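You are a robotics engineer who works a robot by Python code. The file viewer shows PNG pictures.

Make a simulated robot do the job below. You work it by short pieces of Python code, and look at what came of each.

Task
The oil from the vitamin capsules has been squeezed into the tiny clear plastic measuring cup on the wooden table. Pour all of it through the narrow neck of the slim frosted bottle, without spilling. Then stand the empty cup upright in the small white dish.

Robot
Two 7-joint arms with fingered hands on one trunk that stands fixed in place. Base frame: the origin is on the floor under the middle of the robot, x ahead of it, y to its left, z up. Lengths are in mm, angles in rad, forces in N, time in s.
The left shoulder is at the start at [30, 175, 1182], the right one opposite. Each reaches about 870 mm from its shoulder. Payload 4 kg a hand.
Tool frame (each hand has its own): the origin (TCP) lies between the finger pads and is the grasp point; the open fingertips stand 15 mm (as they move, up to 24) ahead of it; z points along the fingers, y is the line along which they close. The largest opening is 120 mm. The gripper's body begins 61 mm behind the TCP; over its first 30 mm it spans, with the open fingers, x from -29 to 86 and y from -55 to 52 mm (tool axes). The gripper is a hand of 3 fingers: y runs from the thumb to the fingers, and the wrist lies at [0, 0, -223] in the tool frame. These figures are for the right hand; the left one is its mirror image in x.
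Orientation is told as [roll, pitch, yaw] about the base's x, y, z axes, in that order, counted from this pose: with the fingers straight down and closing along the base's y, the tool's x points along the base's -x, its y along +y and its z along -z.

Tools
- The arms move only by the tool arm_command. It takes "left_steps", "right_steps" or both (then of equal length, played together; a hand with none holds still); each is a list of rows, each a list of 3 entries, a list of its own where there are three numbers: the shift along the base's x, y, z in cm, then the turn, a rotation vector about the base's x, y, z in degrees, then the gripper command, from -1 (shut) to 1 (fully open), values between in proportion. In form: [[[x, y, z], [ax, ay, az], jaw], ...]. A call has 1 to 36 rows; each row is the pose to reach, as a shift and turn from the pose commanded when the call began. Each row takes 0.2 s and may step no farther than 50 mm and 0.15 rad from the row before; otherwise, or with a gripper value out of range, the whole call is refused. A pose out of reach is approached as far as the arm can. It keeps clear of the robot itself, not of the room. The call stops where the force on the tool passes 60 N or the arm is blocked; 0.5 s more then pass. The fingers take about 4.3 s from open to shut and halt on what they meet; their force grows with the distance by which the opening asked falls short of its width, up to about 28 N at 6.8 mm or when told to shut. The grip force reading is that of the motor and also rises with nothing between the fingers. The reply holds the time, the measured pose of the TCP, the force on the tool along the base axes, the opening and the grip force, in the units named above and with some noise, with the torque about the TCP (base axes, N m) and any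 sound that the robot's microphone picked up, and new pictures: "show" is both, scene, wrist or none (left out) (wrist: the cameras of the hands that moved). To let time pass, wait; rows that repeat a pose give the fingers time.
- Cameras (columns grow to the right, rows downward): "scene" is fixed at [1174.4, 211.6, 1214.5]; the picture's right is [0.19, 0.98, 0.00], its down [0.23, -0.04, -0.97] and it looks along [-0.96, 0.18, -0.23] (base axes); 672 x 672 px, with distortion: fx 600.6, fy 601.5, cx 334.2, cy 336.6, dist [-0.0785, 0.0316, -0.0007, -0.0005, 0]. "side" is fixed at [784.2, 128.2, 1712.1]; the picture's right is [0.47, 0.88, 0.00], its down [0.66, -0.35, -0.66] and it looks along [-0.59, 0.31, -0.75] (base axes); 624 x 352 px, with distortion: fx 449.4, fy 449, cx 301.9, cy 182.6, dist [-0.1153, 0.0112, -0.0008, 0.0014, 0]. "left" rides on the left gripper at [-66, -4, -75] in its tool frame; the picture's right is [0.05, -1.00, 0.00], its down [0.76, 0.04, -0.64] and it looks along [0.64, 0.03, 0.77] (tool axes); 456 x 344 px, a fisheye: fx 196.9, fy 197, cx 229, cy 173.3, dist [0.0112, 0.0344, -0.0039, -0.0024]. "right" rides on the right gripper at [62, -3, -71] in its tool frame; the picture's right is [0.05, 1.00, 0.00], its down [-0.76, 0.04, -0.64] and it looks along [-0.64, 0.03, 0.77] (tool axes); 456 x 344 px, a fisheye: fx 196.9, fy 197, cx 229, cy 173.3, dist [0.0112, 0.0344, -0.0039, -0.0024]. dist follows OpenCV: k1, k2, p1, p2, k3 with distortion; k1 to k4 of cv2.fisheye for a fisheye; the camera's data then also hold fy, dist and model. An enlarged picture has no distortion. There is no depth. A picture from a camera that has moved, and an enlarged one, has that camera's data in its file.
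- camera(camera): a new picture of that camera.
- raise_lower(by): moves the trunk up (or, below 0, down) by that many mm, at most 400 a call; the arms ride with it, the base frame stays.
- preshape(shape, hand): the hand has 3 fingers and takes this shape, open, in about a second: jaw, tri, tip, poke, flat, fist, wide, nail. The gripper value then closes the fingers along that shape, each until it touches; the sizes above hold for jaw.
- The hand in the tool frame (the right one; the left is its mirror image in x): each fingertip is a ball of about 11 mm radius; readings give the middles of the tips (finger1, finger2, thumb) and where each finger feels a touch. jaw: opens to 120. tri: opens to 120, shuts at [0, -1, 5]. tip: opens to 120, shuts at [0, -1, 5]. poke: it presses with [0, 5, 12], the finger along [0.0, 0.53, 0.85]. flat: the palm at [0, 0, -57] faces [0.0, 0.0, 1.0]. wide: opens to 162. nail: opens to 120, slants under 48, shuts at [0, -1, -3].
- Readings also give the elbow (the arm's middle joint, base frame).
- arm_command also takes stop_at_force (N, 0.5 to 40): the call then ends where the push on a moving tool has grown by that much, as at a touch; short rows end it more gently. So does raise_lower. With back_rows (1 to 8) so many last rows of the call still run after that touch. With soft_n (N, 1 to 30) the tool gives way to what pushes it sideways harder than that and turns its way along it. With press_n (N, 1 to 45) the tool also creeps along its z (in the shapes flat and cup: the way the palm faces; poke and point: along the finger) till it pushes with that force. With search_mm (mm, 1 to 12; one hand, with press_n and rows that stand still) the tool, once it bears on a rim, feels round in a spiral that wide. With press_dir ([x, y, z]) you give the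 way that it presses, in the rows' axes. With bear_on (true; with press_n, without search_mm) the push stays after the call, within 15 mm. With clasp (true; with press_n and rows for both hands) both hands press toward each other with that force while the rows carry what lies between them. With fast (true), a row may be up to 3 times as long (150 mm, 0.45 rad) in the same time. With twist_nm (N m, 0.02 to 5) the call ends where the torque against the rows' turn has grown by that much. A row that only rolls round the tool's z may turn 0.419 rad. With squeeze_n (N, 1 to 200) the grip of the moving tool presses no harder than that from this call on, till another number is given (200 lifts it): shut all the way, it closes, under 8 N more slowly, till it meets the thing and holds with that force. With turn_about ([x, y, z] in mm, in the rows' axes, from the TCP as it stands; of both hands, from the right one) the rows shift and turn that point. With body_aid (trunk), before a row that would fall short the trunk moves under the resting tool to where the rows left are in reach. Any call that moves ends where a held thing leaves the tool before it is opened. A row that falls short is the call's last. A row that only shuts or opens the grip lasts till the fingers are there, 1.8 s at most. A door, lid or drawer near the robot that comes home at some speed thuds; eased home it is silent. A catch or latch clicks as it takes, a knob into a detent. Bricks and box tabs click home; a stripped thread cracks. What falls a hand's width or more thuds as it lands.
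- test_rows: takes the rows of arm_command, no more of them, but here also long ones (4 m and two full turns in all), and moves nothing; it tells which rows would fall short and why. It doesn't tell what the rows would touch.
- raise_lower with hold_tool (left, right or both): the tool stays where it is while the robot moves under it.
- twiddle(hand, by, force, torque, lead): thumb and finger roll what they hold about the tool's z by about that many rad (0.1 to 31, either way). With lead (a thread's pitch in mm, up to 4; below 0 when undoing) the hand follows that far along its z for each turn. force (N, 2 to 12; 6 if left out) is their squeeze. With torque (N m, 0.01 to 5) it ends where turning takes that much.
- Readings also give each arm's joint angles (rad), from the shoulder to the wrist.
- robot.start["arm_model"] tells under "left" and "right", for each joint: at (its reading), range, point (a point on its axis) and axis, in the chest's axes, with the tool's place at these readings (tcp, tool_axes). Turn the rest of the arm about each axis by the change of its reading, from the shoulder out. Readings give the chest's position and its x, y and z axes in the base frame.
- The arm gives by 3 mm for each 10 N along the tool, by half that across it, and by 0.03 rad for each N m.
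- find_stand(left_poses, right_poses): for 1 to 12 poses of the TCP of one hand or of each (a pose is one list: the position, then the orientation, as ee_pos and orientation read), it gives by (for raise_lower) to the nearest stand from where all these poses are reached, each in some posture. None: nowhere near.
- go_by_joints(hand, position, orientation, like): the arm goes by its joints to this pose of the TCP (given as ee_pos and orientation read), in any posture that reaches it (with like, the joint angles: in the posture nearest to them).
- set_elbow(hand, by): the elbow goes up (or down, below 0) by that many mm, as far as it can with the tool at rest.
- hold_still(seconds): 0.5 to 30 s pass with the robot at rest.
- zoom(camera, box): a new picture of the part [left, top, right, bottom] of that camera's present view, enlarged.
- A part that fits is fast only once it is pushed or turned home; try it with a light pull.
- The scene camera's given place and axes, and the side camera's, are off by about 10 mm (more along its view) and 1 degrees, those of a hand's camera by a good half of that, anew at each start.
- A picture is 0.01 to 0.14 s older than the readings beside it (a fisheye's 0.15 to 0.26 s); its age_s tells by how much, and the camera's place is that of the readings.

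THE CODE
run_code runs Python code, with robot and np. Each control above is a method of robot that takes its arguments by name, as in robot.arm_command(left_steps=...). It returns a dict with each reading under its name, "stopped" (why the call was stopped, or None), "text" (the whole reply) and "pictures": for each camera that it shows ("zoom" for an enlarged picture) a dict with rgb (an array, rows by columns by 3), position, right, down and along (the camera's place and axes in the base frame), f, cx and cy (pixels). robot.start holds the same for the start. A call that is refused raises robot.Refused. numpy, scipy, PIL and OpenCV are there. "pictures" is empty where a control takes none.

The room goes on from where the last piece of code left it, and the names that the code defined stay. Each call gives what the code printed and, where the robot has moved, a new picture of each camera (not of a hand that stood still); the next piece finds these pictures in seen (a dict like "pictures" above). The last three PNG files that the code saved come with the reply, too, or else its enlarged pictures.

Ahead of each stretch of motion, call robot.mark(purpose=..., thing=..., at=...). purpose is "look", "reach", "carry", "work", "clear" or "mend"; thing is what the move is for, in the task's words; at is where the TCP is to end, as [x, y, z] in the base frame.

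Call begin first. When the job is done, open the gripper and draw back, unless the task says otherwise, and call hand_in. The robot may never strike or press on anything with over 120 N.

Request:
begin()

```text
The code runs in /workdir/runs/start0.
clock: 0.0
left_ee_pos: [152.2, 542.3, 1161.1]
left_orientation: [0.001, 0.0, 0.0]
left_contact_force: [-1.1, -0.5, -0.6]
left_ft_torque: [0.0, -0.01, 0.0]
left_opening: 119.9
left_gripper_force: 0.0
left_shape: jaw
left_fingertips: [[-15.5, 70.4, 4.9], [15.1, 71.2, 3.9], [0.7, -72.1, 2.7]]
left_joint angles: [0.572, -0.152, -0.51, 1.878, -0.264, 1.096, 0.567]
left_elbow: [6.1, 292.5, 1494.1]
right_ee_pos: [441.8, 68.2, 1208.8]
right_orientation: [0.002, 0.0, -0.002]
right_contact_force: [-0.2, -0.7, -0.5]
right_ft_torque: [0.02, -0.01, 0.01]
right_opening: 120.0
right_gripper_force: 0.1
right_shape: jaw
right_fingertips: [[15.5, 69.9, 5.4], [-15.1, 70.4, 4.8], [0.4, -72.2, 2.6]]
right_joint angles: [-0.545, 0.632, 0.168, 1.379, -0.374, 1.384, -0.764]
right_elbow: [218.4, -144.4, 1451.1]
trunk travel left (down, up): [-243.0, 297.0]
chest position: [-0.4, 0.5, 1182.4]
chest axes: [[1.0, 0.0, -0.0002], [0.0, 1.0, -0.0001], [0.0002, 0.0001, 1.0]]
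at 0 s; pictures: scene, right, left, side
```

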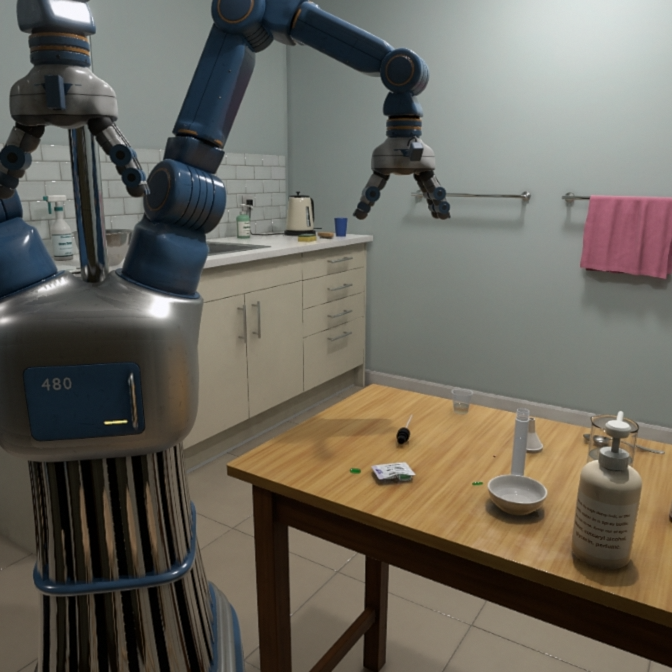

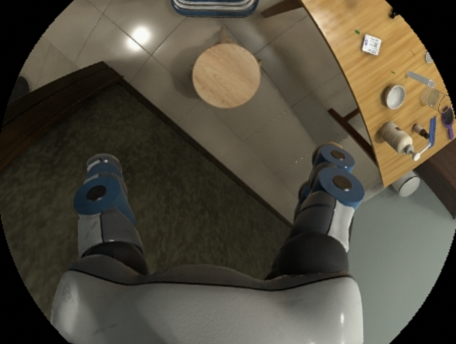

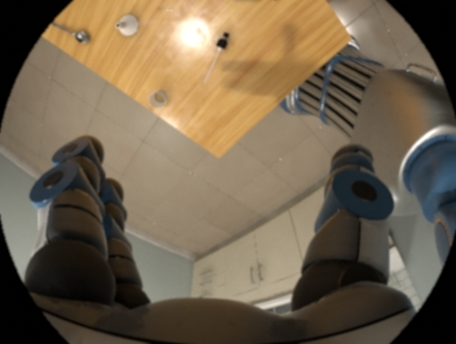

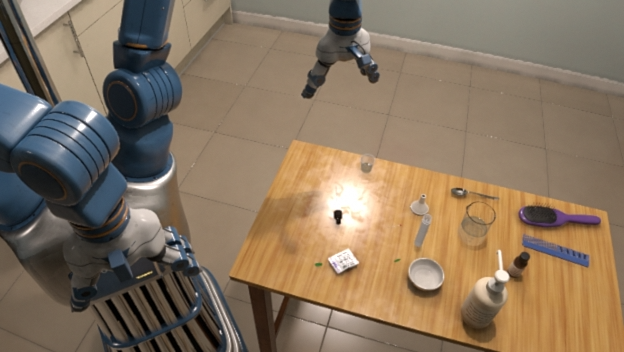

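```python
import json
print(robot.start.keys())
for k,v in robot.start['pictures'].items():
    print(k,{a:(b if a!='rgb' else b.shape) for a,b in v.items()})
print(robot.start['arm_model'])
z1=robot.zoom(camera='scene',box=[430,370,570,510])
z2=robot.zoom(camera='side',box=[340,140,470,300])
z3=robot.zoom(camera='left',box=[100,0,240,130])
print(z1['text'])
```

```text
dict_keys(['stopped', 'text', 'clock', 'left_ee_pos', 'left_orientation', 'left_contact_force', 'left_ft_torque', 'left_opening', 'left_gripper_force', 'left_shape', 'left_fingertips', 'left_joint angles', 'left_elbow', 'right_ee_pos', 'right_orientation', 'right_contact_force', 'right_ft_torque', 'right_opening', 'right_gripper_force', 'right_shape', 'right_fingertips', 'right_joint angles', 'right_elbow', 'trunk travel left (down, up)', 'chest position', 'chest axes', 'pictures', 'arm_model'])
scene {'position': array([1174.4,  211.6, 1214.5]), 'right': array([0.1851, 0.9827, 0.    ]), 'down': array([ 0.2268, -0.0427, -0.973 ]), 'along': array([-0.9562,  0.1801, -0.2308]), 'f': 600.6, 'cx': 334.2, 'cy': 336.6, 'fy': 601.5, 'dist': array([-0.0785,  0.0316, -0.0007, -0.0005,  0.    ]), 'model': 'radial', 'age_s': 0.025, 'rgb': (672, 672, 3)}
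right {'position': array([ 380.2,   65.5, 1279.1]), 'right': array([-0.0542,  0.9985,  0.0013]), 'down': array([0.7636, 0.0406, 0.6444]), 'along': array([ 0.6435,  0.036 , -0.7647]), 'f': 196.9, 'cx': 229.0, 'cy': 173.3, 'fy': 197.0, 'dist': array([ 0.0112,  0.0344, -0.0039, -0.0024]), 'model': 'fisheye', 'age_s': 0.226, 'rgb': (344, 456, 3)}
left {'position': array([ 218.4,  538.5, 1235.9]), 'right': array([-5.330e-02, -9.985e-01, -2.000e-04]), 'down': array([-0.7642,  0.0407,  0.6436]), 'along': array([-0.6427,  0.0344, -0.7653]), 'f': 196.9, 'cx': 229.0, 'cy': 173.3, 'fy': 197.0, 'dist': array([ 0.0112,  0.0344, -0.0039, -0.0024]), 'model': 'fisheye', 'age_s': 0.219, 'rgb': (344, 456, 3)}
side {'position': array([ 784.2,  128.2, 1712.1]), 'right': array([0.4686, 0.8834, 0.    ]), 'down': array([ 0.6605, -0.3503, -0.664 ]), 'along': array([-0.5866,  0.3112, -0.7477]), 'f': 449.4, 'cx': 301.9, 'cy': 182.6, 'fy': 449.0, 'dist': array([-0.1153,  0.0112, -0.0008,  0.0014,  0.    ]), 'model': 'radial', 'age_s': 0.033, 'rgb': (352, 624, 3)}
{'left': {'at': [0.57282, -0.15132, -0.50876, 1.87745, -0.26302, 1.09537, 0.56793], 'range': [[-2.25147, 2.25147], [-1.46608, 2.05949], [-2.56563, 2.56563], [0.03491, 2.56563], [-2.86234, 2.86234], [-2.00713, 2.00713], [-3.00197, 3.00197]], 'point': [[29.8, 120.1, -150.1], [29.7, 174.9, 0.2], [17.0, 201.1, 95.7], [4.1, 293.5, 312.2], [51.8, 385.6, 298.1], [151.7, 542.2, 202.5], [151.7, 542.2, 132.5]], 'axis': [[-0.0002, 0.3428, 0.9394], [-0.542, 0.7894, -0.2882], [0.1269, -0.2622, -0.9567], [-0.878, 0.4191, -0.2313], [-0.4783, -0.7496, 0.4576], [-0.8431, 0.5378, -0.0002], [-0.0002, 0.0, 1.0]], 'slides': [False, False, False, False, False, False, False], 'tcp': [151.8, 542.2, -20.0], 'tool_axes': [[-1.0, 0.0, -0.0002], [0.0, 1.0, 0.0], [0.0002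, 0.0, -1.0]]}, 'right': {'at': [-0.54472, 0.63163, 0.16738, 1.37933, -0.37263, 1.38387, -0.76376], 'range': [[-2.25147, 2.25147], [-1.46608, 2.05949], [-2.56563, 2.56563], [0.03491, 2.56563], [-2.86234, 2.86234], [-2.00713, 2.00713], [-3.00197, 3.00197]], 'point': [[29.8, -120.2, -150.1], [29.7, -175.1, 0.2], [80.1, -174.0, 86.4], [219.1, -145.6, 274.6], [299.7, -80.4, 289.3], [441.7, 67.9, 250.5], [441.7, 67.9, 180.5]], 'axis': [[0.0002, 0.343, -0.9394], [-0.5182, 0.8034, 0.2932], [0.5048, 0.0106, 0.8632], [-0.626, 0.693, 0.3576], [0.6796, 0.7097, -0.1857], [-0.7223, 0.6916, -0.0002], [0.0003, 0.0001, -1.0]], 'slides': [False, False, False, False, False, False, False], 'tcp': [441.7, 67.9, 27.9], 'tool_axes': [[-1.0, -0.0001, -0.0003], [-0.0001, 1.0, 0.0001], [0.0003, 0.0001, -1.0]]}}
4.66 times; it has an f, cx and cy of its own
at 0 s; pictures: 002_zoom.png, 003_zoom.png, 004_zoom.png
```

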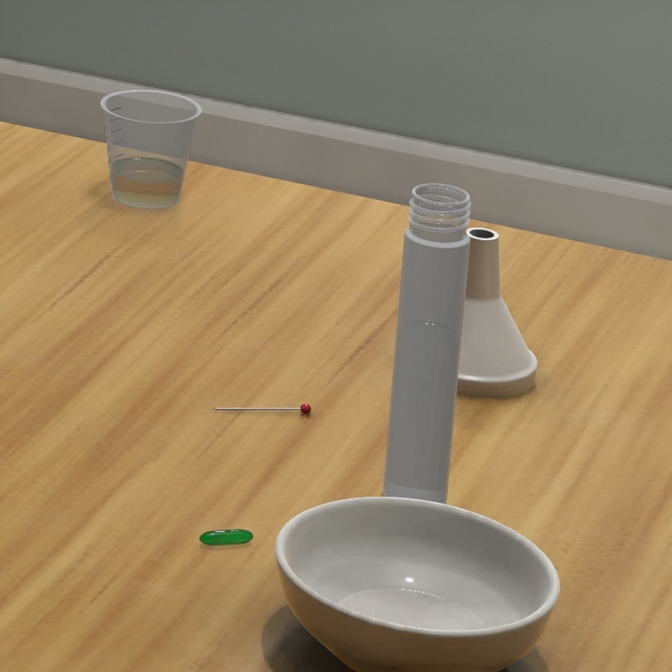

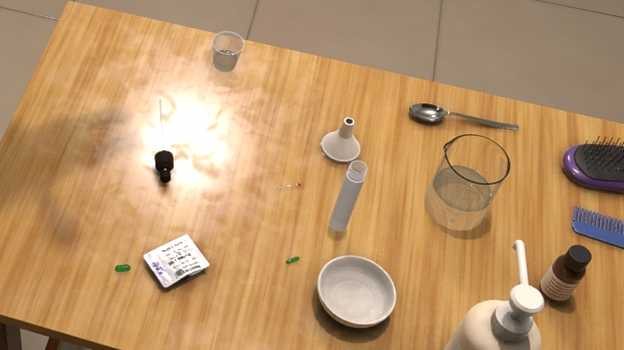

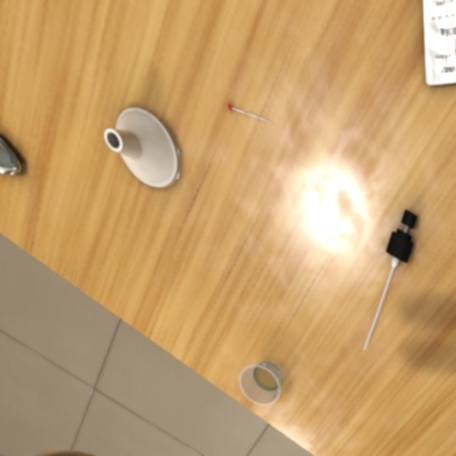

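```python
from PIL import Image
import cv2
def Z(cam,box,name=None):
    r=robot.zoom(camera=cam,box=box)
    p=r['pictures']['zoom']
    if name: Image.fromarray(p['rgb']).save(name)
    return p
sc_cup=Z('scene',[437,375,487,425],'a.png')
sd_cup=Z('side',[342,147,392,177],'b.png')
lf_cup=Z('left',[139,79,179,119],'c.png')
for p in (sc_cup,sd_cup,lf_cup): print({a:(b if a!='rgb' else b.shape) for a,b in p.items()})
```

```text
{'position': array([1174.4,  211.6, 1214.5]), 'right': array([0.1851, 0.9827, 0.    ]), 'down': array([ 0.2268, -0.0427, -0.973 ]), 'along': array([-0.9562,  0.1801, -0.2308]), 'f': 7935.3, 'cx': -1361.9, 'cy': -505.8, 'age_s': 0.025, 'rgb': (672, 672, 3)}
{'position': array([ 784.2,  128.2, 1712.1]), 'right': array([0.4686, 0.8834, 0.    ]), 'down': array([ 0.6605, -0.3503, -0.664 ]), 'along': array([-0.5866,  0.3112, -0.7477]), 'f': 5226.2, 'cx': -447.6, 'cy': 415.5, 'age_s': 0.033, 'rgb': (350, 624, 3)}
{'position': array([ 218.4,  538.5, 1235.9]), 'right': array([-5.330e-02, -9.985e-01, -2.000e-04]), 'down': array([-0.7642,  0.0407,  0.6436]), 'along': array([-0.6427,  0.0344, -0.7653]), 'f': 1701.1, 'cx': 904.3, 'cy': 945.1, 'age_s': 0.219, 'rgb': (456, 456, 3)}
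at 0 s; pictures: a.png, b.png, c.png
```

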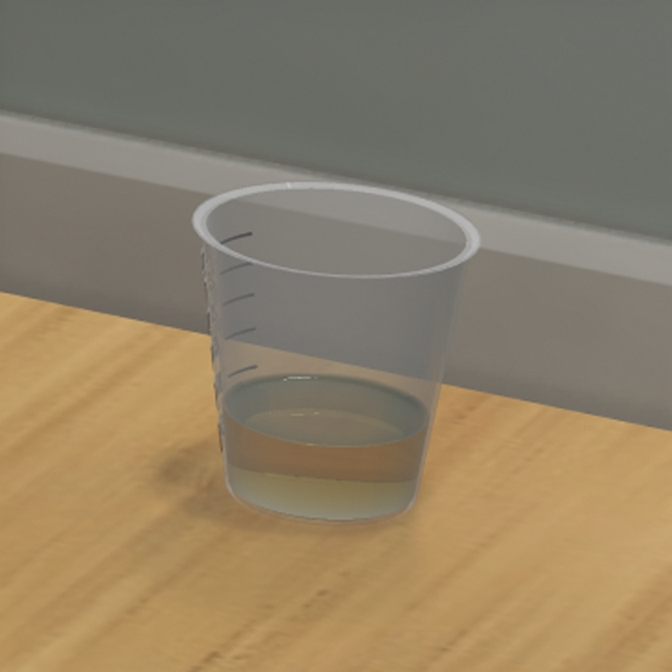

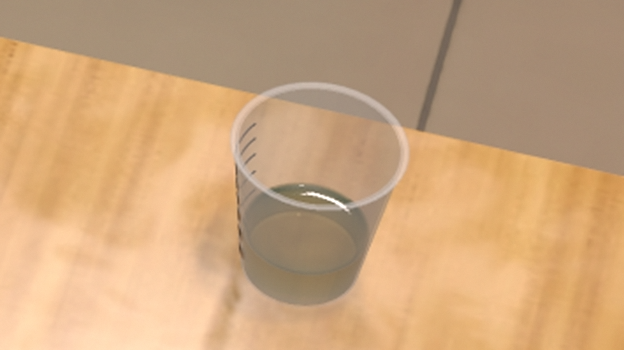

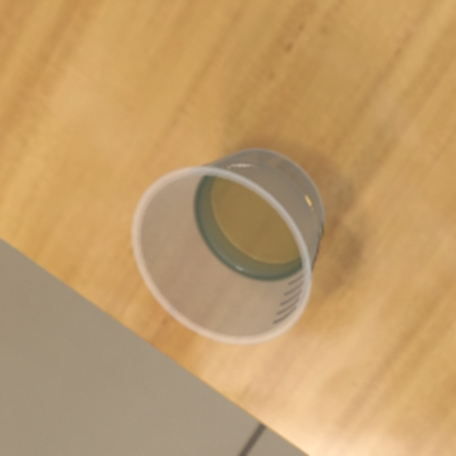

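```python
sc_b=Z('scene',[475,398,565,488],'a.png')
sd_b=Z('side',[374,200,474,256],'b.png')
rt_b=Z('right',[390,50,450,110],'c.png')
for p in (sc_b,sd_b,rt_b): print({a:(b if a!='rgb' else b.shape) for a,b in p.items()})
```

```text
{'position': array([1174.4,  211.6, 1214.5]), 'right': array([0.1851, 0.9827, 0.    ]), 'down': array([ 0.2268, -0.0427, -0.973 ]), 'along': array([-0.9562,  0.1801, -0.2308]), 'f': 4333.6, 'cx': -1021.5, 'cy': -441.2, 'age_s': 0.025, 'rgb': (672, 672, 3)}
{'position': array([ 784.2,  128.2, 1712.1]), 'right': array([0.4686, 0.8834, 0.    ]), 'down': array([ 0.6605, -0.3503, -0.664 ]), 'along': array([-0.5866,  0.3112, -0.7477]), 'f': 2719.1, 'cx': -437.5, 'cy': -104.9, 'age_s': 0.033, 'rgb': (350, 624, 3)}
{'position': array([ 380.2,   65.5, 1279.1]), 'right': array([-0.0542,  0.9985,  0.0013]), 'down': array([0.7636, 0.0406, 0.6444]), 'along': array([ 0.6435,  0.036 , -0.7647]), 'f': 264.8, 'cx': -112.1, 'cy': 567.8, 'age_s': 0.226, 'rgb': (456, 456, 3)}
at 0 s; pictures: a.png, b.png, c.png
```

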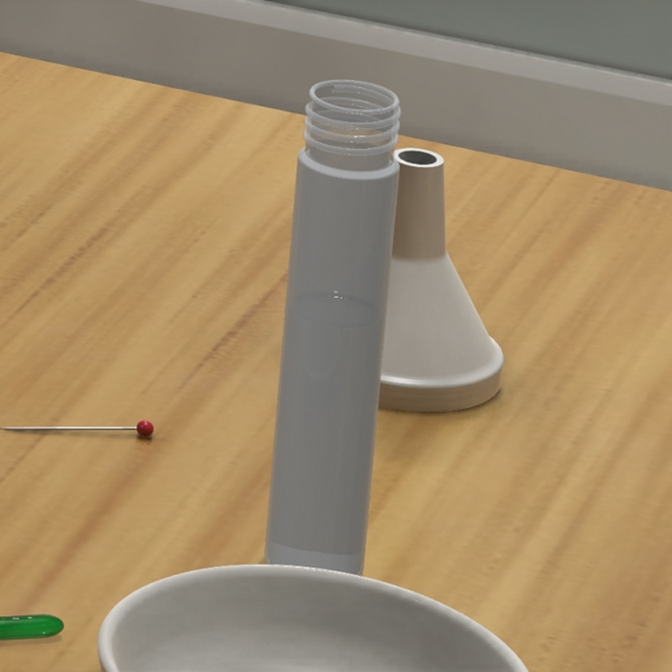

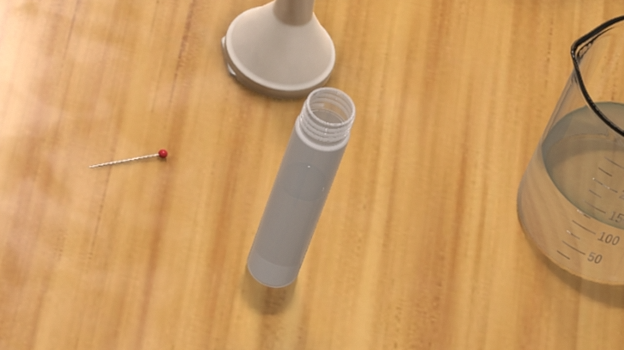

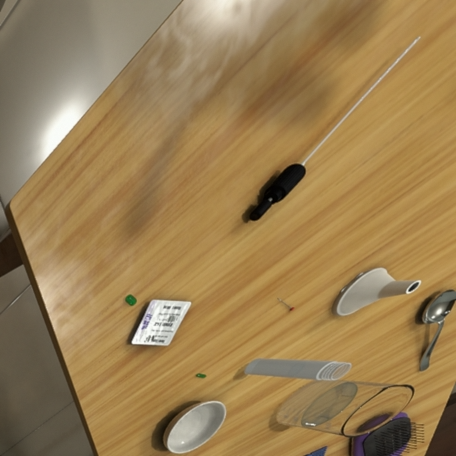

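```python
np.set_printoptions(precision=2,suppress=True,linewidth=150)
def ray(p,u,v):
    d=p['along']+p['right']*(u-p['cx'])/p['f']+p['down']*(v-p['cy'])/p['f']
    return np.array(p['position'],float),d/np.linalg.norm(d)
def tri(rs):
    A=np.zeros((3,3));b=np.zeros(3)
    for o,d in rs:
        M=np.eye(3)-np.outer(d,d);A+=M;b+=M@o
    x=np.linalg.solve(A,b)
    return x,np.array([np.linalg.norm(np.cross(x-o,d)) for o,d in rs])
def proj(p,X):
    X=np.atleast_2d(X)-p['position']
    x=X@p['right'];y=X@p['down'];z=X@p['along']
    m=p.get('model')
    if m=='fisheye':
        r=np.hypot(x,y);th=np.arctan2(r,z);k=p['dist']
        td=th*(1+k[0]*th**2+k[1]*th**4+k[2]*th**6+k[3]*th**8)
        return np.c_[p['f']*td*x/r+p['cx'],p['fy']*td*y/r+p['cy']].squeeze()
    x=x/z;y=y/z
    if m=='radial':
        k1,k2,p1,p2,k3=p['dist'];r2=x*x+y*y;s=1+k1*r2+k2*r2**2+k3*r2**3
        x,y=x*s+2*p1*x*y+p2*(r2+2*x*x),y*s+p1*(r2+2*y*y)+2*p2*x*y
        return np.c_[p['f']*x+p['cx'],p['fy']*y+p['cy']].squeeze()
    return np.c_[p['f']*x+p['cx'],p['f']*y+p['cy']].squeeze()
P1,P2,P3=[z['pictures']['zoom'] for z in (z1,z2,z3)]
print('cup',tri([ray(sc_cup,336.5,231),ray(sd_cup,320,146),ray(lf_cup,222,255)]))
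print('pin',tri([ray(sc_b,145,428),ray(sd_b,163,154),ray(rt_b,292,308),ray(P3,230,107)]))
print('funnel',tri([ray(sc_b,418,158),ray(P2,349,121),ray(rt_b,413,287),ray(P3,113,140)]))
print('bottle',tri([ray(sc_b,354,96),ray(sd_b,330,106),ray(rt_b,339,370)]))
print('dish',tri([ray(P1,417,566),ray(P2,357,290),ray(rt_b,197,427)]))
print('caps',tri([ray(P1,226,537),ray(P2,293,260),ray(rt_b,201,376)]))
```

```text
cup (array([ 95.78, 693.02, 828.88]), array([14.96,  6.15, 10.56]))
pin (array([295.89, 668.57, 763.94]), array([16.33, 10.89, 30.63, 17.05]))
funnel (array([276.31, 744.36, 819.17]), array([16.09, 11.4 , 32.52, 16.29]))
bottle (array([368.61, 664.29, 875.88]), array([11.98, 18.32, 27.29]))
dish (array([455.29, 616.53, 793.03]), array([ 9.07, 15.94, 22.5 ]))
caps (array([385.94, 586.57, 772.02]), array([ 7.77, 17.99, 23.37]))
at 0 s; pictures: none, as the robot has not moved
```

```python
sc_lh=Z('scene',[345,125,460,240],'a.png')
sd_lh=Z('side',[270,20,420,104],'b.png')
sc_rh=Z('scene',[0,50,160,210],'c.png')
from scipy.spatial.transform import Rotation as Rot
R0=np.diag([-1.,1,-1])
def Rof(o): return Rot.from_euler('xyz',o).as_matrix()@R0
def pose(r,h='left'): return np.array(r[h+'_ee_pos'],float),Rof(r[h+'_orientation'])
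S=robot.start
for h,ps in (('left',(sc_lh,sd_lh)),('right',(sc_rh,))):
    t,R=pose(S,h)
    tips=np.array(S[h+'_fingertips'])@R.T+t
    print(h,tips)
    for p in ps: print(proj(p,tips))
```

```text
left [[ 167.7   612.7  1156.27]
 [ 137.1   613.5  1157.27]
 [ 151.5   470.2  1158.33]]
[[622.22 605.6 ]
 [588.15 596.99]
 [154.59 600.59]]
[[405.2  263.37]
 [374.23 230.5 ]
 [146.5  323.39]]
right [[ 426.44  138.14 1203.54]
 [ 457.04  138.58 1204.14]
 [ 441.26   -3.99 1206.06]]
[[656.79 647.82]
 [647.38 647.29]
 [123.44 640.86]]
at 0 s; pictures: a.png, b.png, c.png
```

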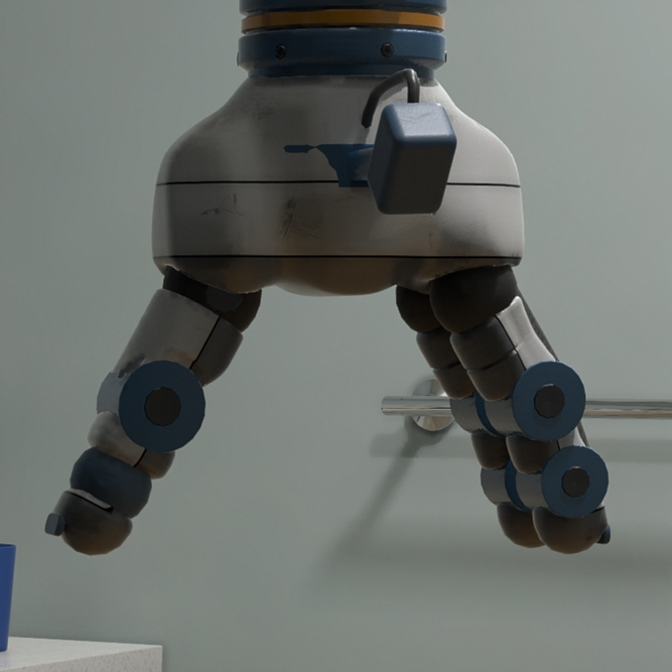

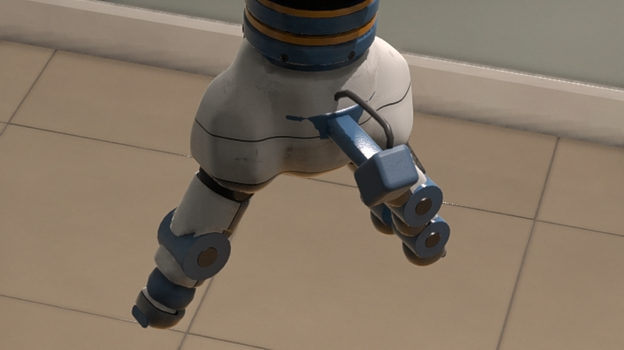

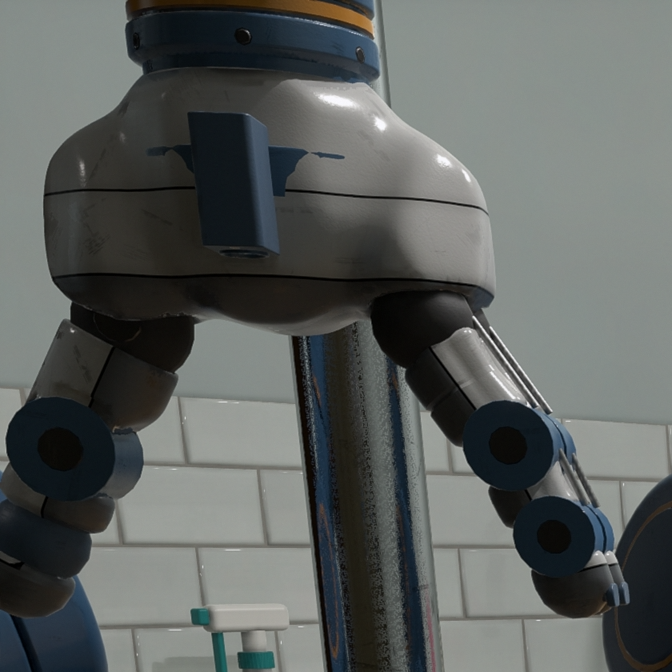

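```python
sc_t=Z('scene',[215,340,425,550],'a.png')
sd_t=Z('side',[150,130,430,290],'b.png')
lf_t=Z('left',[185,0,365,180],'c.png')
```

```text
at 0 s; pictures: a.png, b.png, c.png
```

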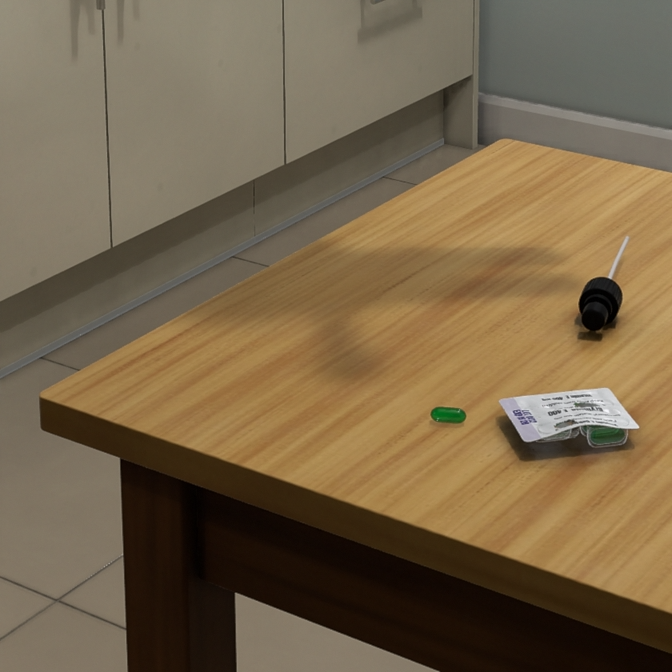

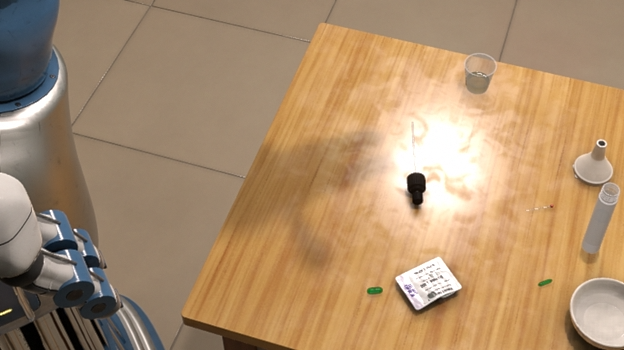

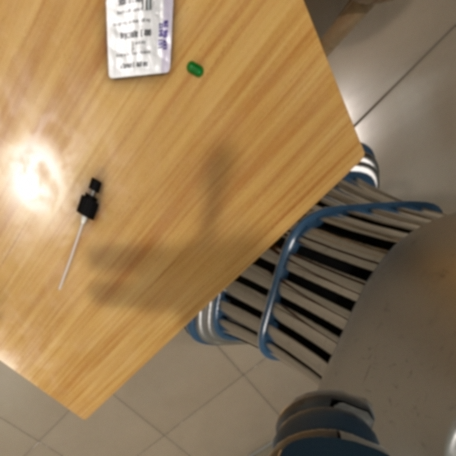

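```python
sc_d=Z('scene',[468,450,558,540],'a.png')
sd_d=Z('side',[370,245,470,301],'b.png')
rt_d=Z('right',[385,75,415,110],'c.png')
```

```text
at 0 s; pictures: a.png, b.png, c.png
```

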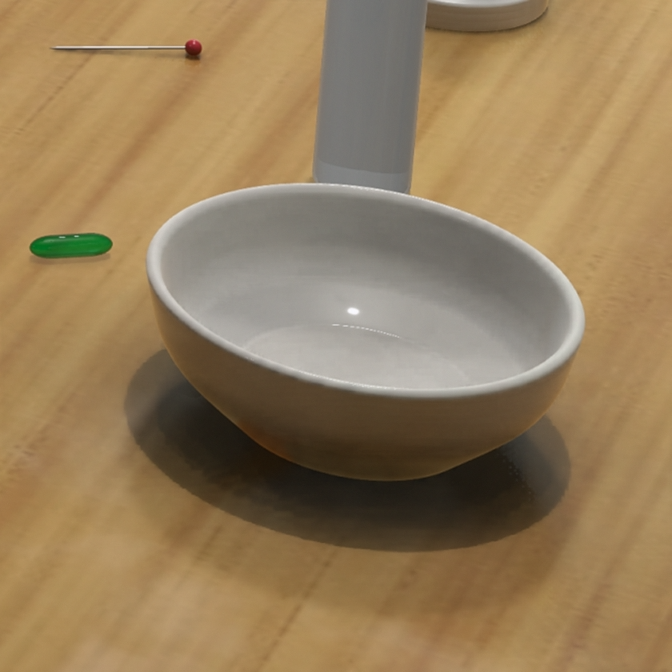

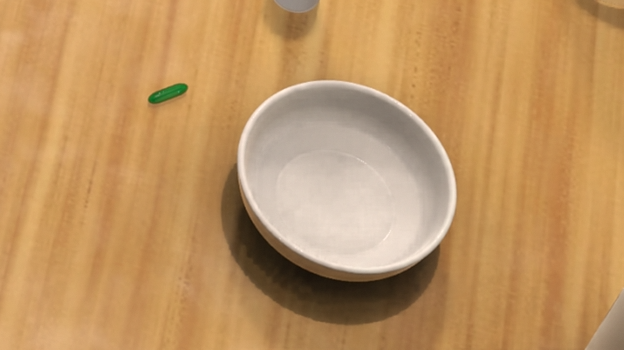

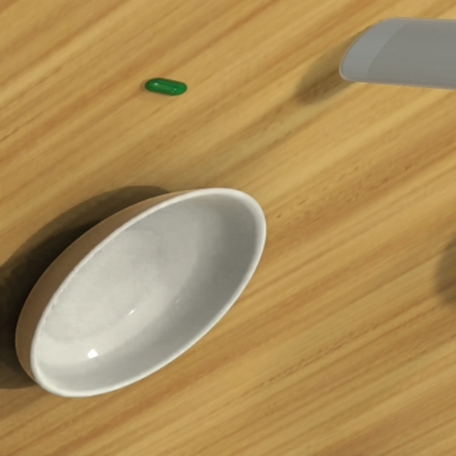

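```python
from scipy.optimize import least_squares
cams=['scene','side','left','right']
OBS=[]
def ob(name,cam,p,u,v,s=1.5): OBS.append((name,cam,{k:p[k] for k in p if k!='rgb'},u,v,s))
ob('cup','scene',sc_cup,336.5,231,2);ob('cup','side',sd_cup,320,146,2);ob('cup','left',lf_cup,222,255,2)
ob('cupb','scene',sc_cup,322,494,4);ob('cupb','side',sd_cup,299,260,4);ob('cupb','left',lf_cup,267,207,4)
ob('pin','scene',sc_b,145,428);ob('pin','side',sd_b,163,154);ob('pin','right',rt_b,292,308);ob('pin','left',P3,230,107)
ob('funnel','scene',sc_b,418,158);ob('funnel','side',P2,349,121,1);ob('funnel','right',rt_b,413,287);ob('funnel','left',P3,113,140)
ob('bottle','scene',sc_b,354,96);ob('bottle','side',sd_b,330,106);ob('bottle','right',rt_b,339,370,2)
ob('bottleb','side',sd_b,272,269,2);ob('bottleb','scene',sc_d,361,184,5)
ob('dish','scene',sc_d,365,290,4);ob('dish','side',sd_d,347,177,3);ob('dish','right',rt_d,149,292,4)
ob('cap1','scene',sc_d,71,245);ob('cap1','side',sd_d,168,93);ob('cap1','right',rt_d,166,87)
ob('cap2','scene',sc_t,448,414,1);ob('cap2','side',sd_t,375,291,1);ob('cap2','left',lf_t,195,69,1);ob('cap2','right',rt_b,131,300)
ob('c1','scene',sc_t,502,138,2);ob('c1','side',sd_t,321,22);ob('c1','left',lf_t,85,420)
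ob('c2','scene',sc_t,37,396,3);ob('c2','side',sd_t,181,316);ob('c2','left',lf_t,365,154);ob('c2','right',rt_b,9,205,2)
ob('tip','scene',sc_t,627,237);ob('tip','side',sd_t,413,122);ob('tip','left',lf_t,60,289);ob('tip','right',rt_b,420,37)
KN={}
t,R=pose(S,'left');tp=np.array([[-15.2,70.8,4.7],[15.2,70.8,4.7],[0,-72.1,2.7]])
for i,n in enumerate(['lf1','lf2','lt']):KN[n]=R@tp[i]+t
t,R=pose(S,'right')
KN['rf']=R@tp[0]+t;KN['rt']=R@tp[2]+t
ob('lf1','scene',sc_lh,568,519,4);ob('lf2','scene',sc_lh,531,514,4);ob('lt','scene',sc_lh,97,520,4)
ob('lf1','side',sd_lh,423,244,3);ob('lf2','side',sd_lh,392,213,3);ob('lt','side',sd_lh,162,305,3)
ob('rf','scene',sc_rh,570,578,4);ob('rt','scene',sc_rh,33,577,4)
def corr(p,c):
    q=dict(p);B=np.array([p['right'],p['down'],p['along']]).T
    q['position']=np.array(p['position'])+B@c[:3]
    B2=B@Rot.from_rotvec(np.radians(c[3:6])).as_matrix()
    q['right'],q['down'],q['along']=B2.T
    return q
def BA(extra=None,verbose=True):
    names=sorted({o[0] for o in OBS if o[0] not in KN})
    X0=[tri([ray(o[2],o[3],o[4]) for o in OBS if o[0]==n])[0] for n in names]
    def unp(x):
        C={c:x[6*i:6*i+6] for i,c in enumerate(cams)}
        X=dict(KN);X.update({n:x[24+3*i:27+3*i] for i,n in enumerate(names)});return C,X
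    def f(x):
        C,X=unp(x);r=[]
        for n,c,p,u,v,s in OBS: r+=list((proj(corr(p,C[c]),X[n])-[u,v])/s)
        for c in cams:
            k=1 if c in('scene','side') else .6
            r+=list(C[c]/(k*np.array([8,8,15,.8,.8,.8])))
        r+=[(X['c1'][2]-X['c2'][2])/1,(X['cupb'][2]-X['c1'][2])/1,(X['bottleb'][2]-X['c1'][2])/1.5,(X['pin'][2]-2-X['c1'][2])/1,(X['cap2'][2]-3.5-X['c1'][2])/1,(X['cap1'][2]-2.5-X['c1'][2])/1]
        r+=list((X['bottle']-X['bottleb'])[:2]/.7)+list((X['cup']-X['cupb'])[:2]/.5)
        if extra: r+=extra(C,X)
        return np.array(r)
    s=least_squares(f,np.r_[np.zeros(24),np.ravel(X0)],loss='soft_l1')
    C,X=unp(s.x);cov=np.linalg.inv(s.jac.T@s.jac);sd=np.sqrt(np.diag(cov))
    if verbose:
        for c in cams:print(c,C[c])
        for i,n in enumerate(names):print(n,X[n],sd[24+3*i:27+3*i])
        r=f(s.x)
        print([(o[0],o[1],round(float(np.hypot(*r[2*i:2*i+2])),1)) for i,o in enumerate(OBS) if np.hypot(*r[2*i:2*i+2])>1.5], s.cost)
    return C,X
C,X=BA()
```

```text
scene [ 5.91  2.55 12.84 -1.09  0.69  0.23]
side [-1.33  3.07  4.09 -0.39 -0.23 -0.74]
left [5.23 0.42 4.14 0.08 0.91 0.12]
right [  4.53   1.07 -18.84  -0.11   0.89   0.25]
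bottle [359.03 685.57 861.79] [2.31 2.13 1.71]
bottleb [359.2  685.39 749.89] [2.41 2.25 2.18]
c1 [-129.3   571.73  750.48] [4.91 2.51 1.99]
c2 [226.61 221.92 750.43] [3.55 1.61 2.11]
cap1 [376.95 607.32 752.78] [2.41 2.12 1.99]
cap2 [298.17 428.46 754.57] [2.81 1.48 1.96]
cup [ 81.17 704.59 793.59] [3.27 2.01 1.96]
cupb [ 80.93 704.69 750.59] [3.31 2.05 2.1 ]
dish [448.84 636.28 777.52] [2.61 2.63 2.3 ]
funnel [269.81 755.74 805.82] [2.72 2.24 1.91]
pin [291.32 677.7  752.15] [2.64 2.09 2.01]
tip [104.64 589.35 763.11] [3.35 1.93 2.3 ]
[('rf', 'scene', 1.7)] 14.57290812579807
at 0 s; pictures: none, as the robot has not moved
```

```python
def onz(p,cam,u,v,z):
    o,d=ray(corr(p,C[cam]),u,v);return o+d*(z-o[2])/d[2]
def circ(c,r,n=(0,0,1),N=72):
    n=np.array(n,float);a=np.cross(n,[0.01,1,0.02]);a/=np.linalg.norm(a);b=np.cross(n,a)
    t=np.linspace(0,2*np.pi,N)[:,None];return np.array(c)+r*(np.cos(t)*a+np.sin(t)*b)
def over(p,cam,sets,name,sc=1):
    im=cv2.resize(p['rgb'].copy(),None,fx=sc,fy=sc,interpolation=cv2.INTER_CUBIC);q=corr(p,C[cam])
    cols=[(255,0,0),(0,255,0),(0,0,255),(255,0,255),(0,255,255)]
    for i,s in enumerate(sets):
        for u,v in np.atleast_2d(proj(q,s)):
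            if abs(u)<1e4 and abs(v)<1e4: cv2.circle(im,(int(round((u+.5)*sc-.5)),int(round((v+.5)*sc-.5))),1,cols[i%5],-1)
    Image.fromarray(im).save(name)
c=X['cup']
over(sc_cup,'scene',[circ(c,21.7),circ(c-[0,0,43],14.5),circ(c-[0,0,29.5],15.8)],'a.png')
b=X['bottle']
sc_b2=Z('scene',[507,400,537,430])
over(sc_b2,'scene',[circ(b,9,N=30),circ(b-[0,0,15],10.3,N=30)],'b.png')
d=X['dish']
over(sd_d,'side',[circ(d,43),circ(d-[0,0,23],23)],'c.png',2)
print('beaker',onz(P2,'side',456,205,750),'pump',onz(dict(S['pictures']['side'],model=None),'side',482,313,750),'brown',onz(P2,'side',556,288,750))
print('dropper',onz(P2,'side',165,165,758),'spoon',onz(P2,'side',427,113,755))
```

```text
beaker [401.68 828.97 750.  ] pump [573.81 699.33 750.  ] brown [540.28 852.56 750.  ]
dropper [195.66 543.52 758.  ] spoon [275.31 889.97 755.  ]
at 0 s; pictures: a.png, b.png, c.png
```

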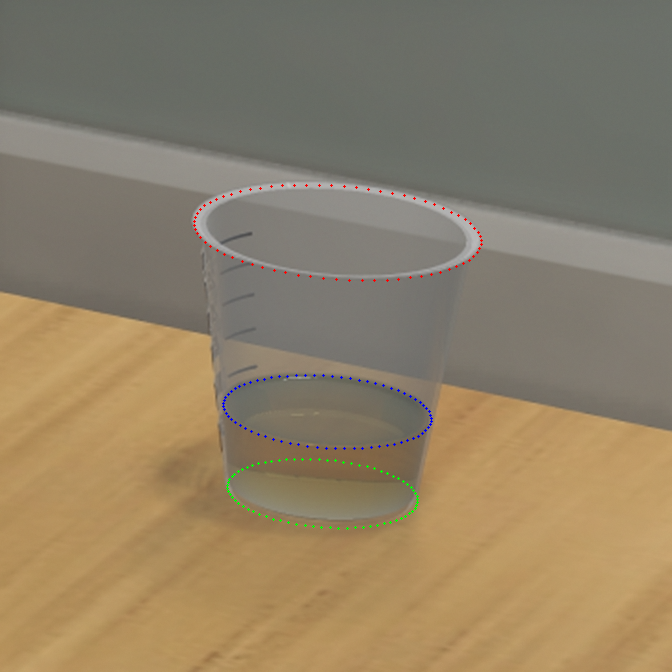

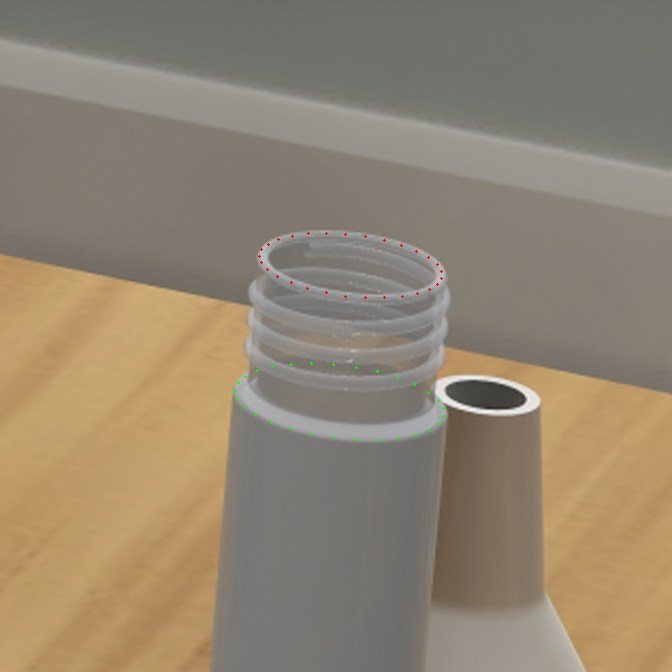

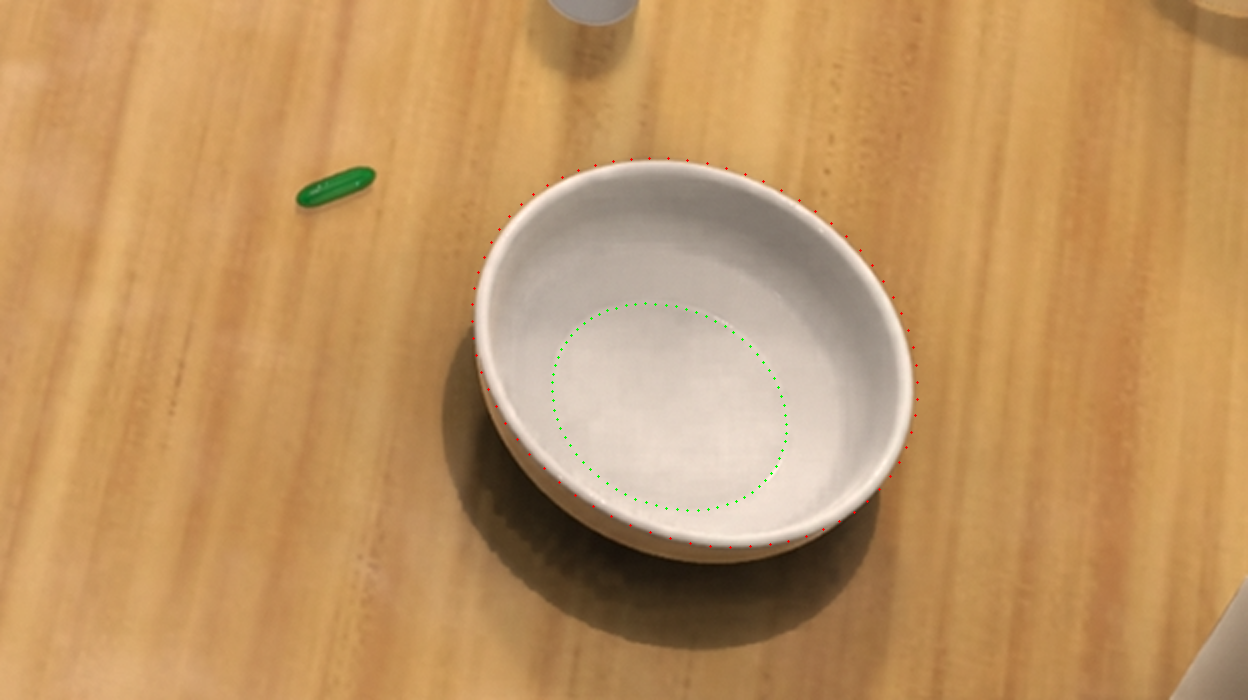

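```python
def Rz(a): return Rot.from_euler('z',a,degrees=True).as_matrix()
def Ry(a): return Rot.from_euler('y',a,degrees=True).as_matrix()
def Rx(a): return Rot.from_euler('x',a,degrees=True).as_matrix()
def oOf(R): return Rot.from_matrix(R@R0.T).as_euler('xyz')
beta=8
def Rt(yaw,th): return Rz(yaw)@Ry(beta-th)@R0
print(Rt(0,0),Rt(0,90))
def P6(t,R): return [float(v) for v in list(t)+list(oOf(R))]
ps=[P6([82,704,792],Rt(0,0)),P6([372,685,885],Rt(0,55)),P6([356,685,887],Rt(0,112))]
print(robot.find_stand(left_poses=ps)['text'])
for y in (0,-20,-40,-60):
    print(y,robot.find_stand(left_poses=ps+[P6([449,636,797],Rt(y,0)),P6([449,636,850],Rt(y,0))])['text'])
M=S['arm_model']['left']
def fk(q,chest):
    T=np.eye(4);pts=[]
    for i in range(7):
        a=np.array(M['axis'][i]);p=np.array(M['point'][i])
        pts.append(T[:3,:3]@p+T[:3,3]+chest)
        Rr=Rot.from_rotvec(a/np.linalg.norm(a)*(q[i]-M['at'][i])).as_matrix()
        A=np.eye(4);A[:3,:3]=Rr;A[:3,3]=p-Rr@p;T=T@A
    return T[:3,:3]@M['tcp']+T[:3,3]+chest,T[:3,:3]@np.array(M['tool_axes']).T,pts
for q4 in (0.035,.1,.2,.3,.4,.5,.6,.8):
    q=np.array(M['at']);q[3]=q4;_,_,pts=fk(q,np.zeros(3));print(q4,np.linalg.norm(pts[5]-pts[1]))
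# volume retained vs tilt
g=np.mgrid[-20:20:.25,-20:20:.25,0.8:43:.25].reshape(3,-1).T
ins=g[np.hypot(g[:,0],g[:,1])<14+5.6*g[:,2]/43]
print('V',(ins[:,2]<13.5).sum()*.25**3/1000)
for th in range(45,86,5):
    up=np.array([-np.sin(np.radians(th)),0,np.cos(np.radians(th))])
    print(th,((ins@up)<np.array([19.6,0,43])@up).sum()*.25**3/1000)
```

```text
[[-0.99  0.   -0.14]
 [ 0.    1.    0.  ]
 [ 0.14  0.   -0.99]] [[-0.14  0.    0.99]
 [ 0.    1.    0.  ]
 [-0.99  0.   -0.14]]
by: -200.0
0 by: None
-20 by: None
-40 by: None
-60 by: None
0.035 641.1889254870614
0.1 642.8265512291657
0.2 644.0219634445867
0.3 643.6101725393132
0.4 641.5922126173676
0.5 637.9731514322341
0.6 632.762078386137
0.8 617.620224304769
V 8.923046875
45 18.412453125
50 15.378203125
55 12.0435625
60 8.875265625
65 6.0515
70 3.647640625
75 1.70290625
80 0.34065625
85 0.0
at 0 s; pictures: scene, side
```

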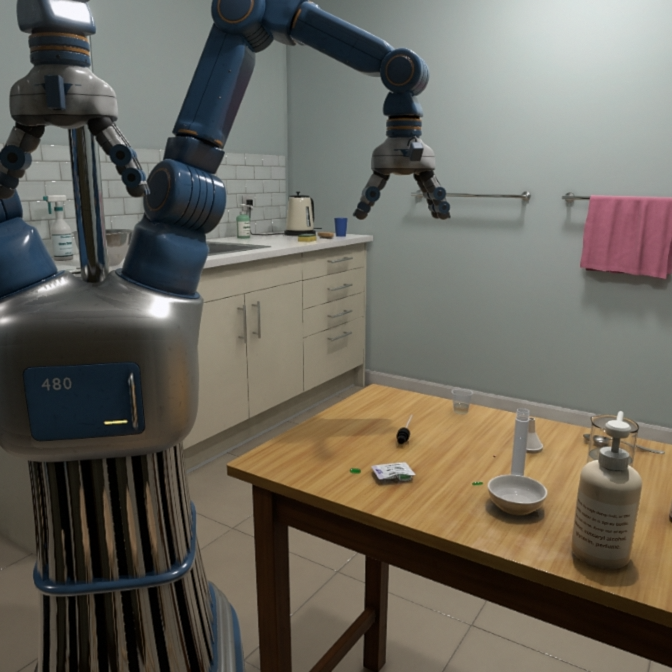

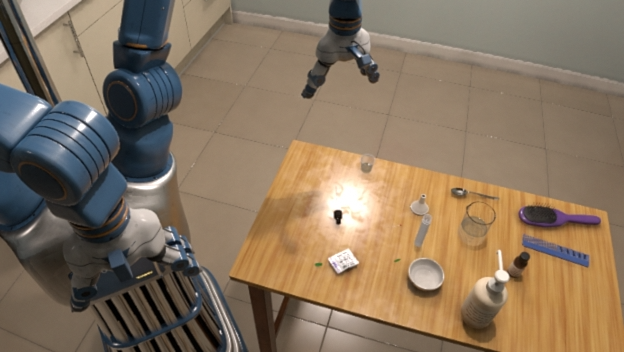

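```python
az=np.degrees(np.arctan2(461,419))
for lean in (-8,-4,0,4,8,12,16,20):
    Rl=Rz(az)@Ry(-lean)@Rz(-az)@Rz(-40)@R0
    w=np.array([449,636,797])-223*Rl[:,2]
    print(lean,w,np.hypot(w[0]-30,w[1]-175),robot.find_stand(left_poses=[P6([449,636,797],Rl)])['text'],robot.find_stand(left_poses=[P6([449,636,797],Rl),P6([449,636,840],Rl)])['text'])
for p in ps: print(robot.find_stand(left_poses=[p])['text'])
```

```text
-8 [ 469.87  658.97 1017.83] 653.9978796658299 by: None by: None
-4 [ 459.46  647.51 1019.46] 638.5179717966753 by: None by: None
0 [ 449.  636. 1020.] 622.9622781517353 by: None by: None
4 [ 438.54  624.49 1019.46] 607.4065845067953 by: -100.0 by: -100.0
8 [ 428.13  613.03 1017.83] 591.9266766376406 by: -100.0 by: -100.0
12 [ 417.82  601.69 1015.13] 576.597971099375 by: -100.0 by: -100.0
16 [ 407.66  590.51 1011.36] 561.4951478045444 by: -100.0 by: -100.0
20 [ 397.7   579.56 1006.55] 546.6917861901112 by: -100.0 by: -100.0
by: -100.0
by: -100.0
by: -200.0
at 0 s; pictures: scene, side
```

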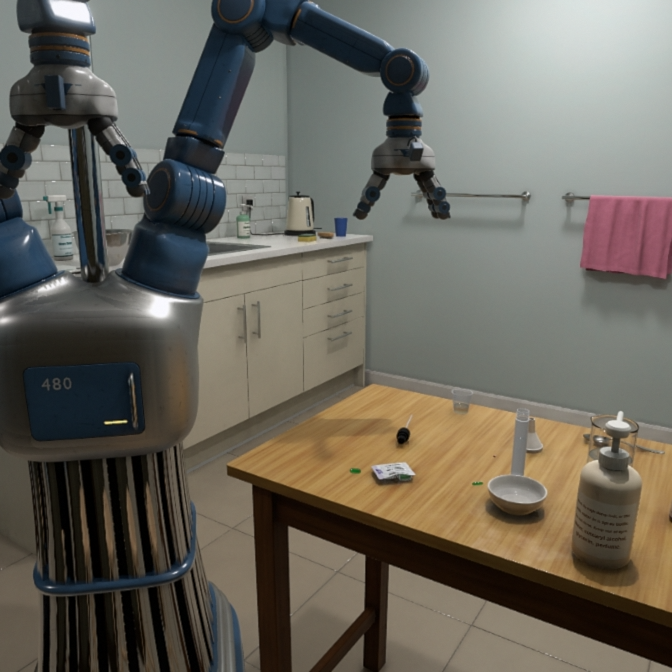

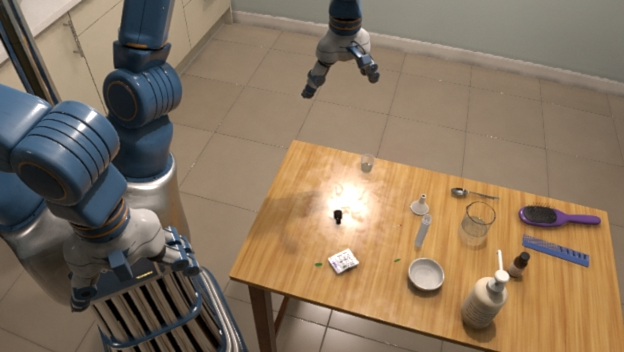

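```python
rho=7
def Rt(yaw,th): return Rz(yaw)@Ry(-th)@Ry(beta)@Rx(rho)@R0
def ik(q,t,R,chest):
    q=np.array(q,float)
    for it in range(60):
        p,Rc,_=fk(q,chest);e=np.r_[(t-p)/300,Rot.from_matrix(R@Rc.T).as_rotvec()]
        if np.linalg.norm(e)<1e-4:break
        J=np.zeros((6,7))
        for i in range(7):
            dq=q.copy();dq[i]+=1e-5;p2,R2,_=fk(dq,chest);J[:,i]=np.r_[(p2-p)/300,Rot.from_matrix(R2@Rc.T).as_rotvec()]/1e-5
        q+=J.T@np.linalg.solve(J@J.T+1e-4*np.eye(6),e)*.7
    return q,np.linalg.norm(e)
from scipy.spatial.transform import Slerp
for py in (0,20):
    chest=np.array([0,0,1012.]);q=np.array(M['at']);t0,Ra,_=fk(q,chest)
    W=[([82,704,792],Rt(py,0)),([200,700,900],Rt(py,0)),([372,685,885],Rt(py,55)),([362,685,887],Rt(py,82)),([356,685,887],Rt(py,112)),([380,660,930],Rt(-15,50)),([449,636,850],Rt(-50,0)),([449,636,797],Rt(-50,0))]
    print(py,robot.find_stand(left_poses=[P6(*w) for w in W])['text'])
    for t1,Rb in W:
        t1=np.array(t1,float);sl=Slerp([0,1],Rot.from_matrix([Ra,Rb]))
        for s in np.linspace(0,1,9)[1:]: q,e=ik(q,t0+(t1-t0)*s,sl(s).as_matrix(),chest)
        pts=fk(q,chest)[2];print(q,round(e,4),pts[3],pts[5],np.linalg.norm(pts[5]-pts[1]).round());t0,Ra=t1,Rb
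```

```text
0 by: -100.0
[ 0.99  0.55 -0.58  1.55  0.15  0.67  0.05] 0.0001 [ 122.45  434.3  1202.38] [ 112.68  676.88 1010.72] 509.0
[ 0.69  0.48 -0.67  1.33  0.02  1.01  0.33] 0.0 [ 153.48  395.44 1231.53] [ 230.67  672.89 1118.69] 547.0
[ 1.15  0.48 -0.06  1.51  1.09  0.69 -0.44] 0.0 [ 104.33  429.97 1215.74] [ 210.44  657.9  1035.57] 516.0
[ 1.43  0.61  0.16  1.58  1.6   1.   -0.98] 0.0 [  65.44  465.34 1174.74] [149.7  657.9  947.82] 502.0
[ 1.55  0.91  0.31  1.45  1.76  1.42 -1.17] 0.0 [  45.76  501.74 1082.66] [141.73 657.9  833.51] 527.0
[ 1.07  0.45 -0.1   1.36  0.79  0.93 -0.29] 0.0 [ 110.23  419.43 1226.16] [ 230.2   672.08 1094.07] 542.0
[ 0.52  0.78 -0.44  1.01 -0.08  1.01 -0.06] 0.0 [ 245.76  381.05 1163.48] [ 447.95  595.08 1068.7 ] 596.0
[ 0.55  0.86 -0.43  1.03 -0.06  0.91 -0.06] 0.0001 [ 254.97  387.38 1139.37] [ 447.95  595.07 1015.72] 593.0
20 by: -100.0
[ 0.97  0.6  -0.63  1.48  0.16  0.77  0.41] 0.0001 [ 131.3   438.49 1191.8 ] [ 120.1   689.   1010.72] 522.0
[ 0.7   0.54 -0.7   1.25  0.05  1.11  0.66] 0.0 [ 162.39  402.35 1218.9 ] [ 238.09  685.01 1118.69] 561.0
[ 1.3   0.4   0.26  1.71  1.34  0.24 -0.5 ] 0.0001 [  81.39  419.61 1234.69] [ 229.45  604.28 1035.58] 474.0
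[ 1.51  0.53  0.35  1.86  2.18  0.8  -1.42] 0.0 [  54.3   451.13 1199.67] [171.77 586.92 947.81] 441.0
[ 1.58  0.85  0.41  1.74  2.15  1.37 -1.56] 0.0 [  41.32  496.86 1103.04] [163.92 586.25 833.51] 468.0
[ 1.15  0.44  0.01  1.36  0.73  0.9  -0.26] 0.0 [ 102.18  422.85 1225.1 ] [ 230.2   672.07 1094.07] 542.0
[ 0.56  0.77 -0.35  1.01 -0.16  1.01 -0.02] 0.0 [ 239.7   387.05 1163.72] [ 447.95  595.08 1068.7 ] 596.0
[ 0.59  0.85 -0.34  1.03 -0.15  0.91 -0.01] 0.0001 [ 248.81  393.5  1139.75] [ 447.95  595.07 1015.72] 593.0
at 0 s; pictures: scene, side
```

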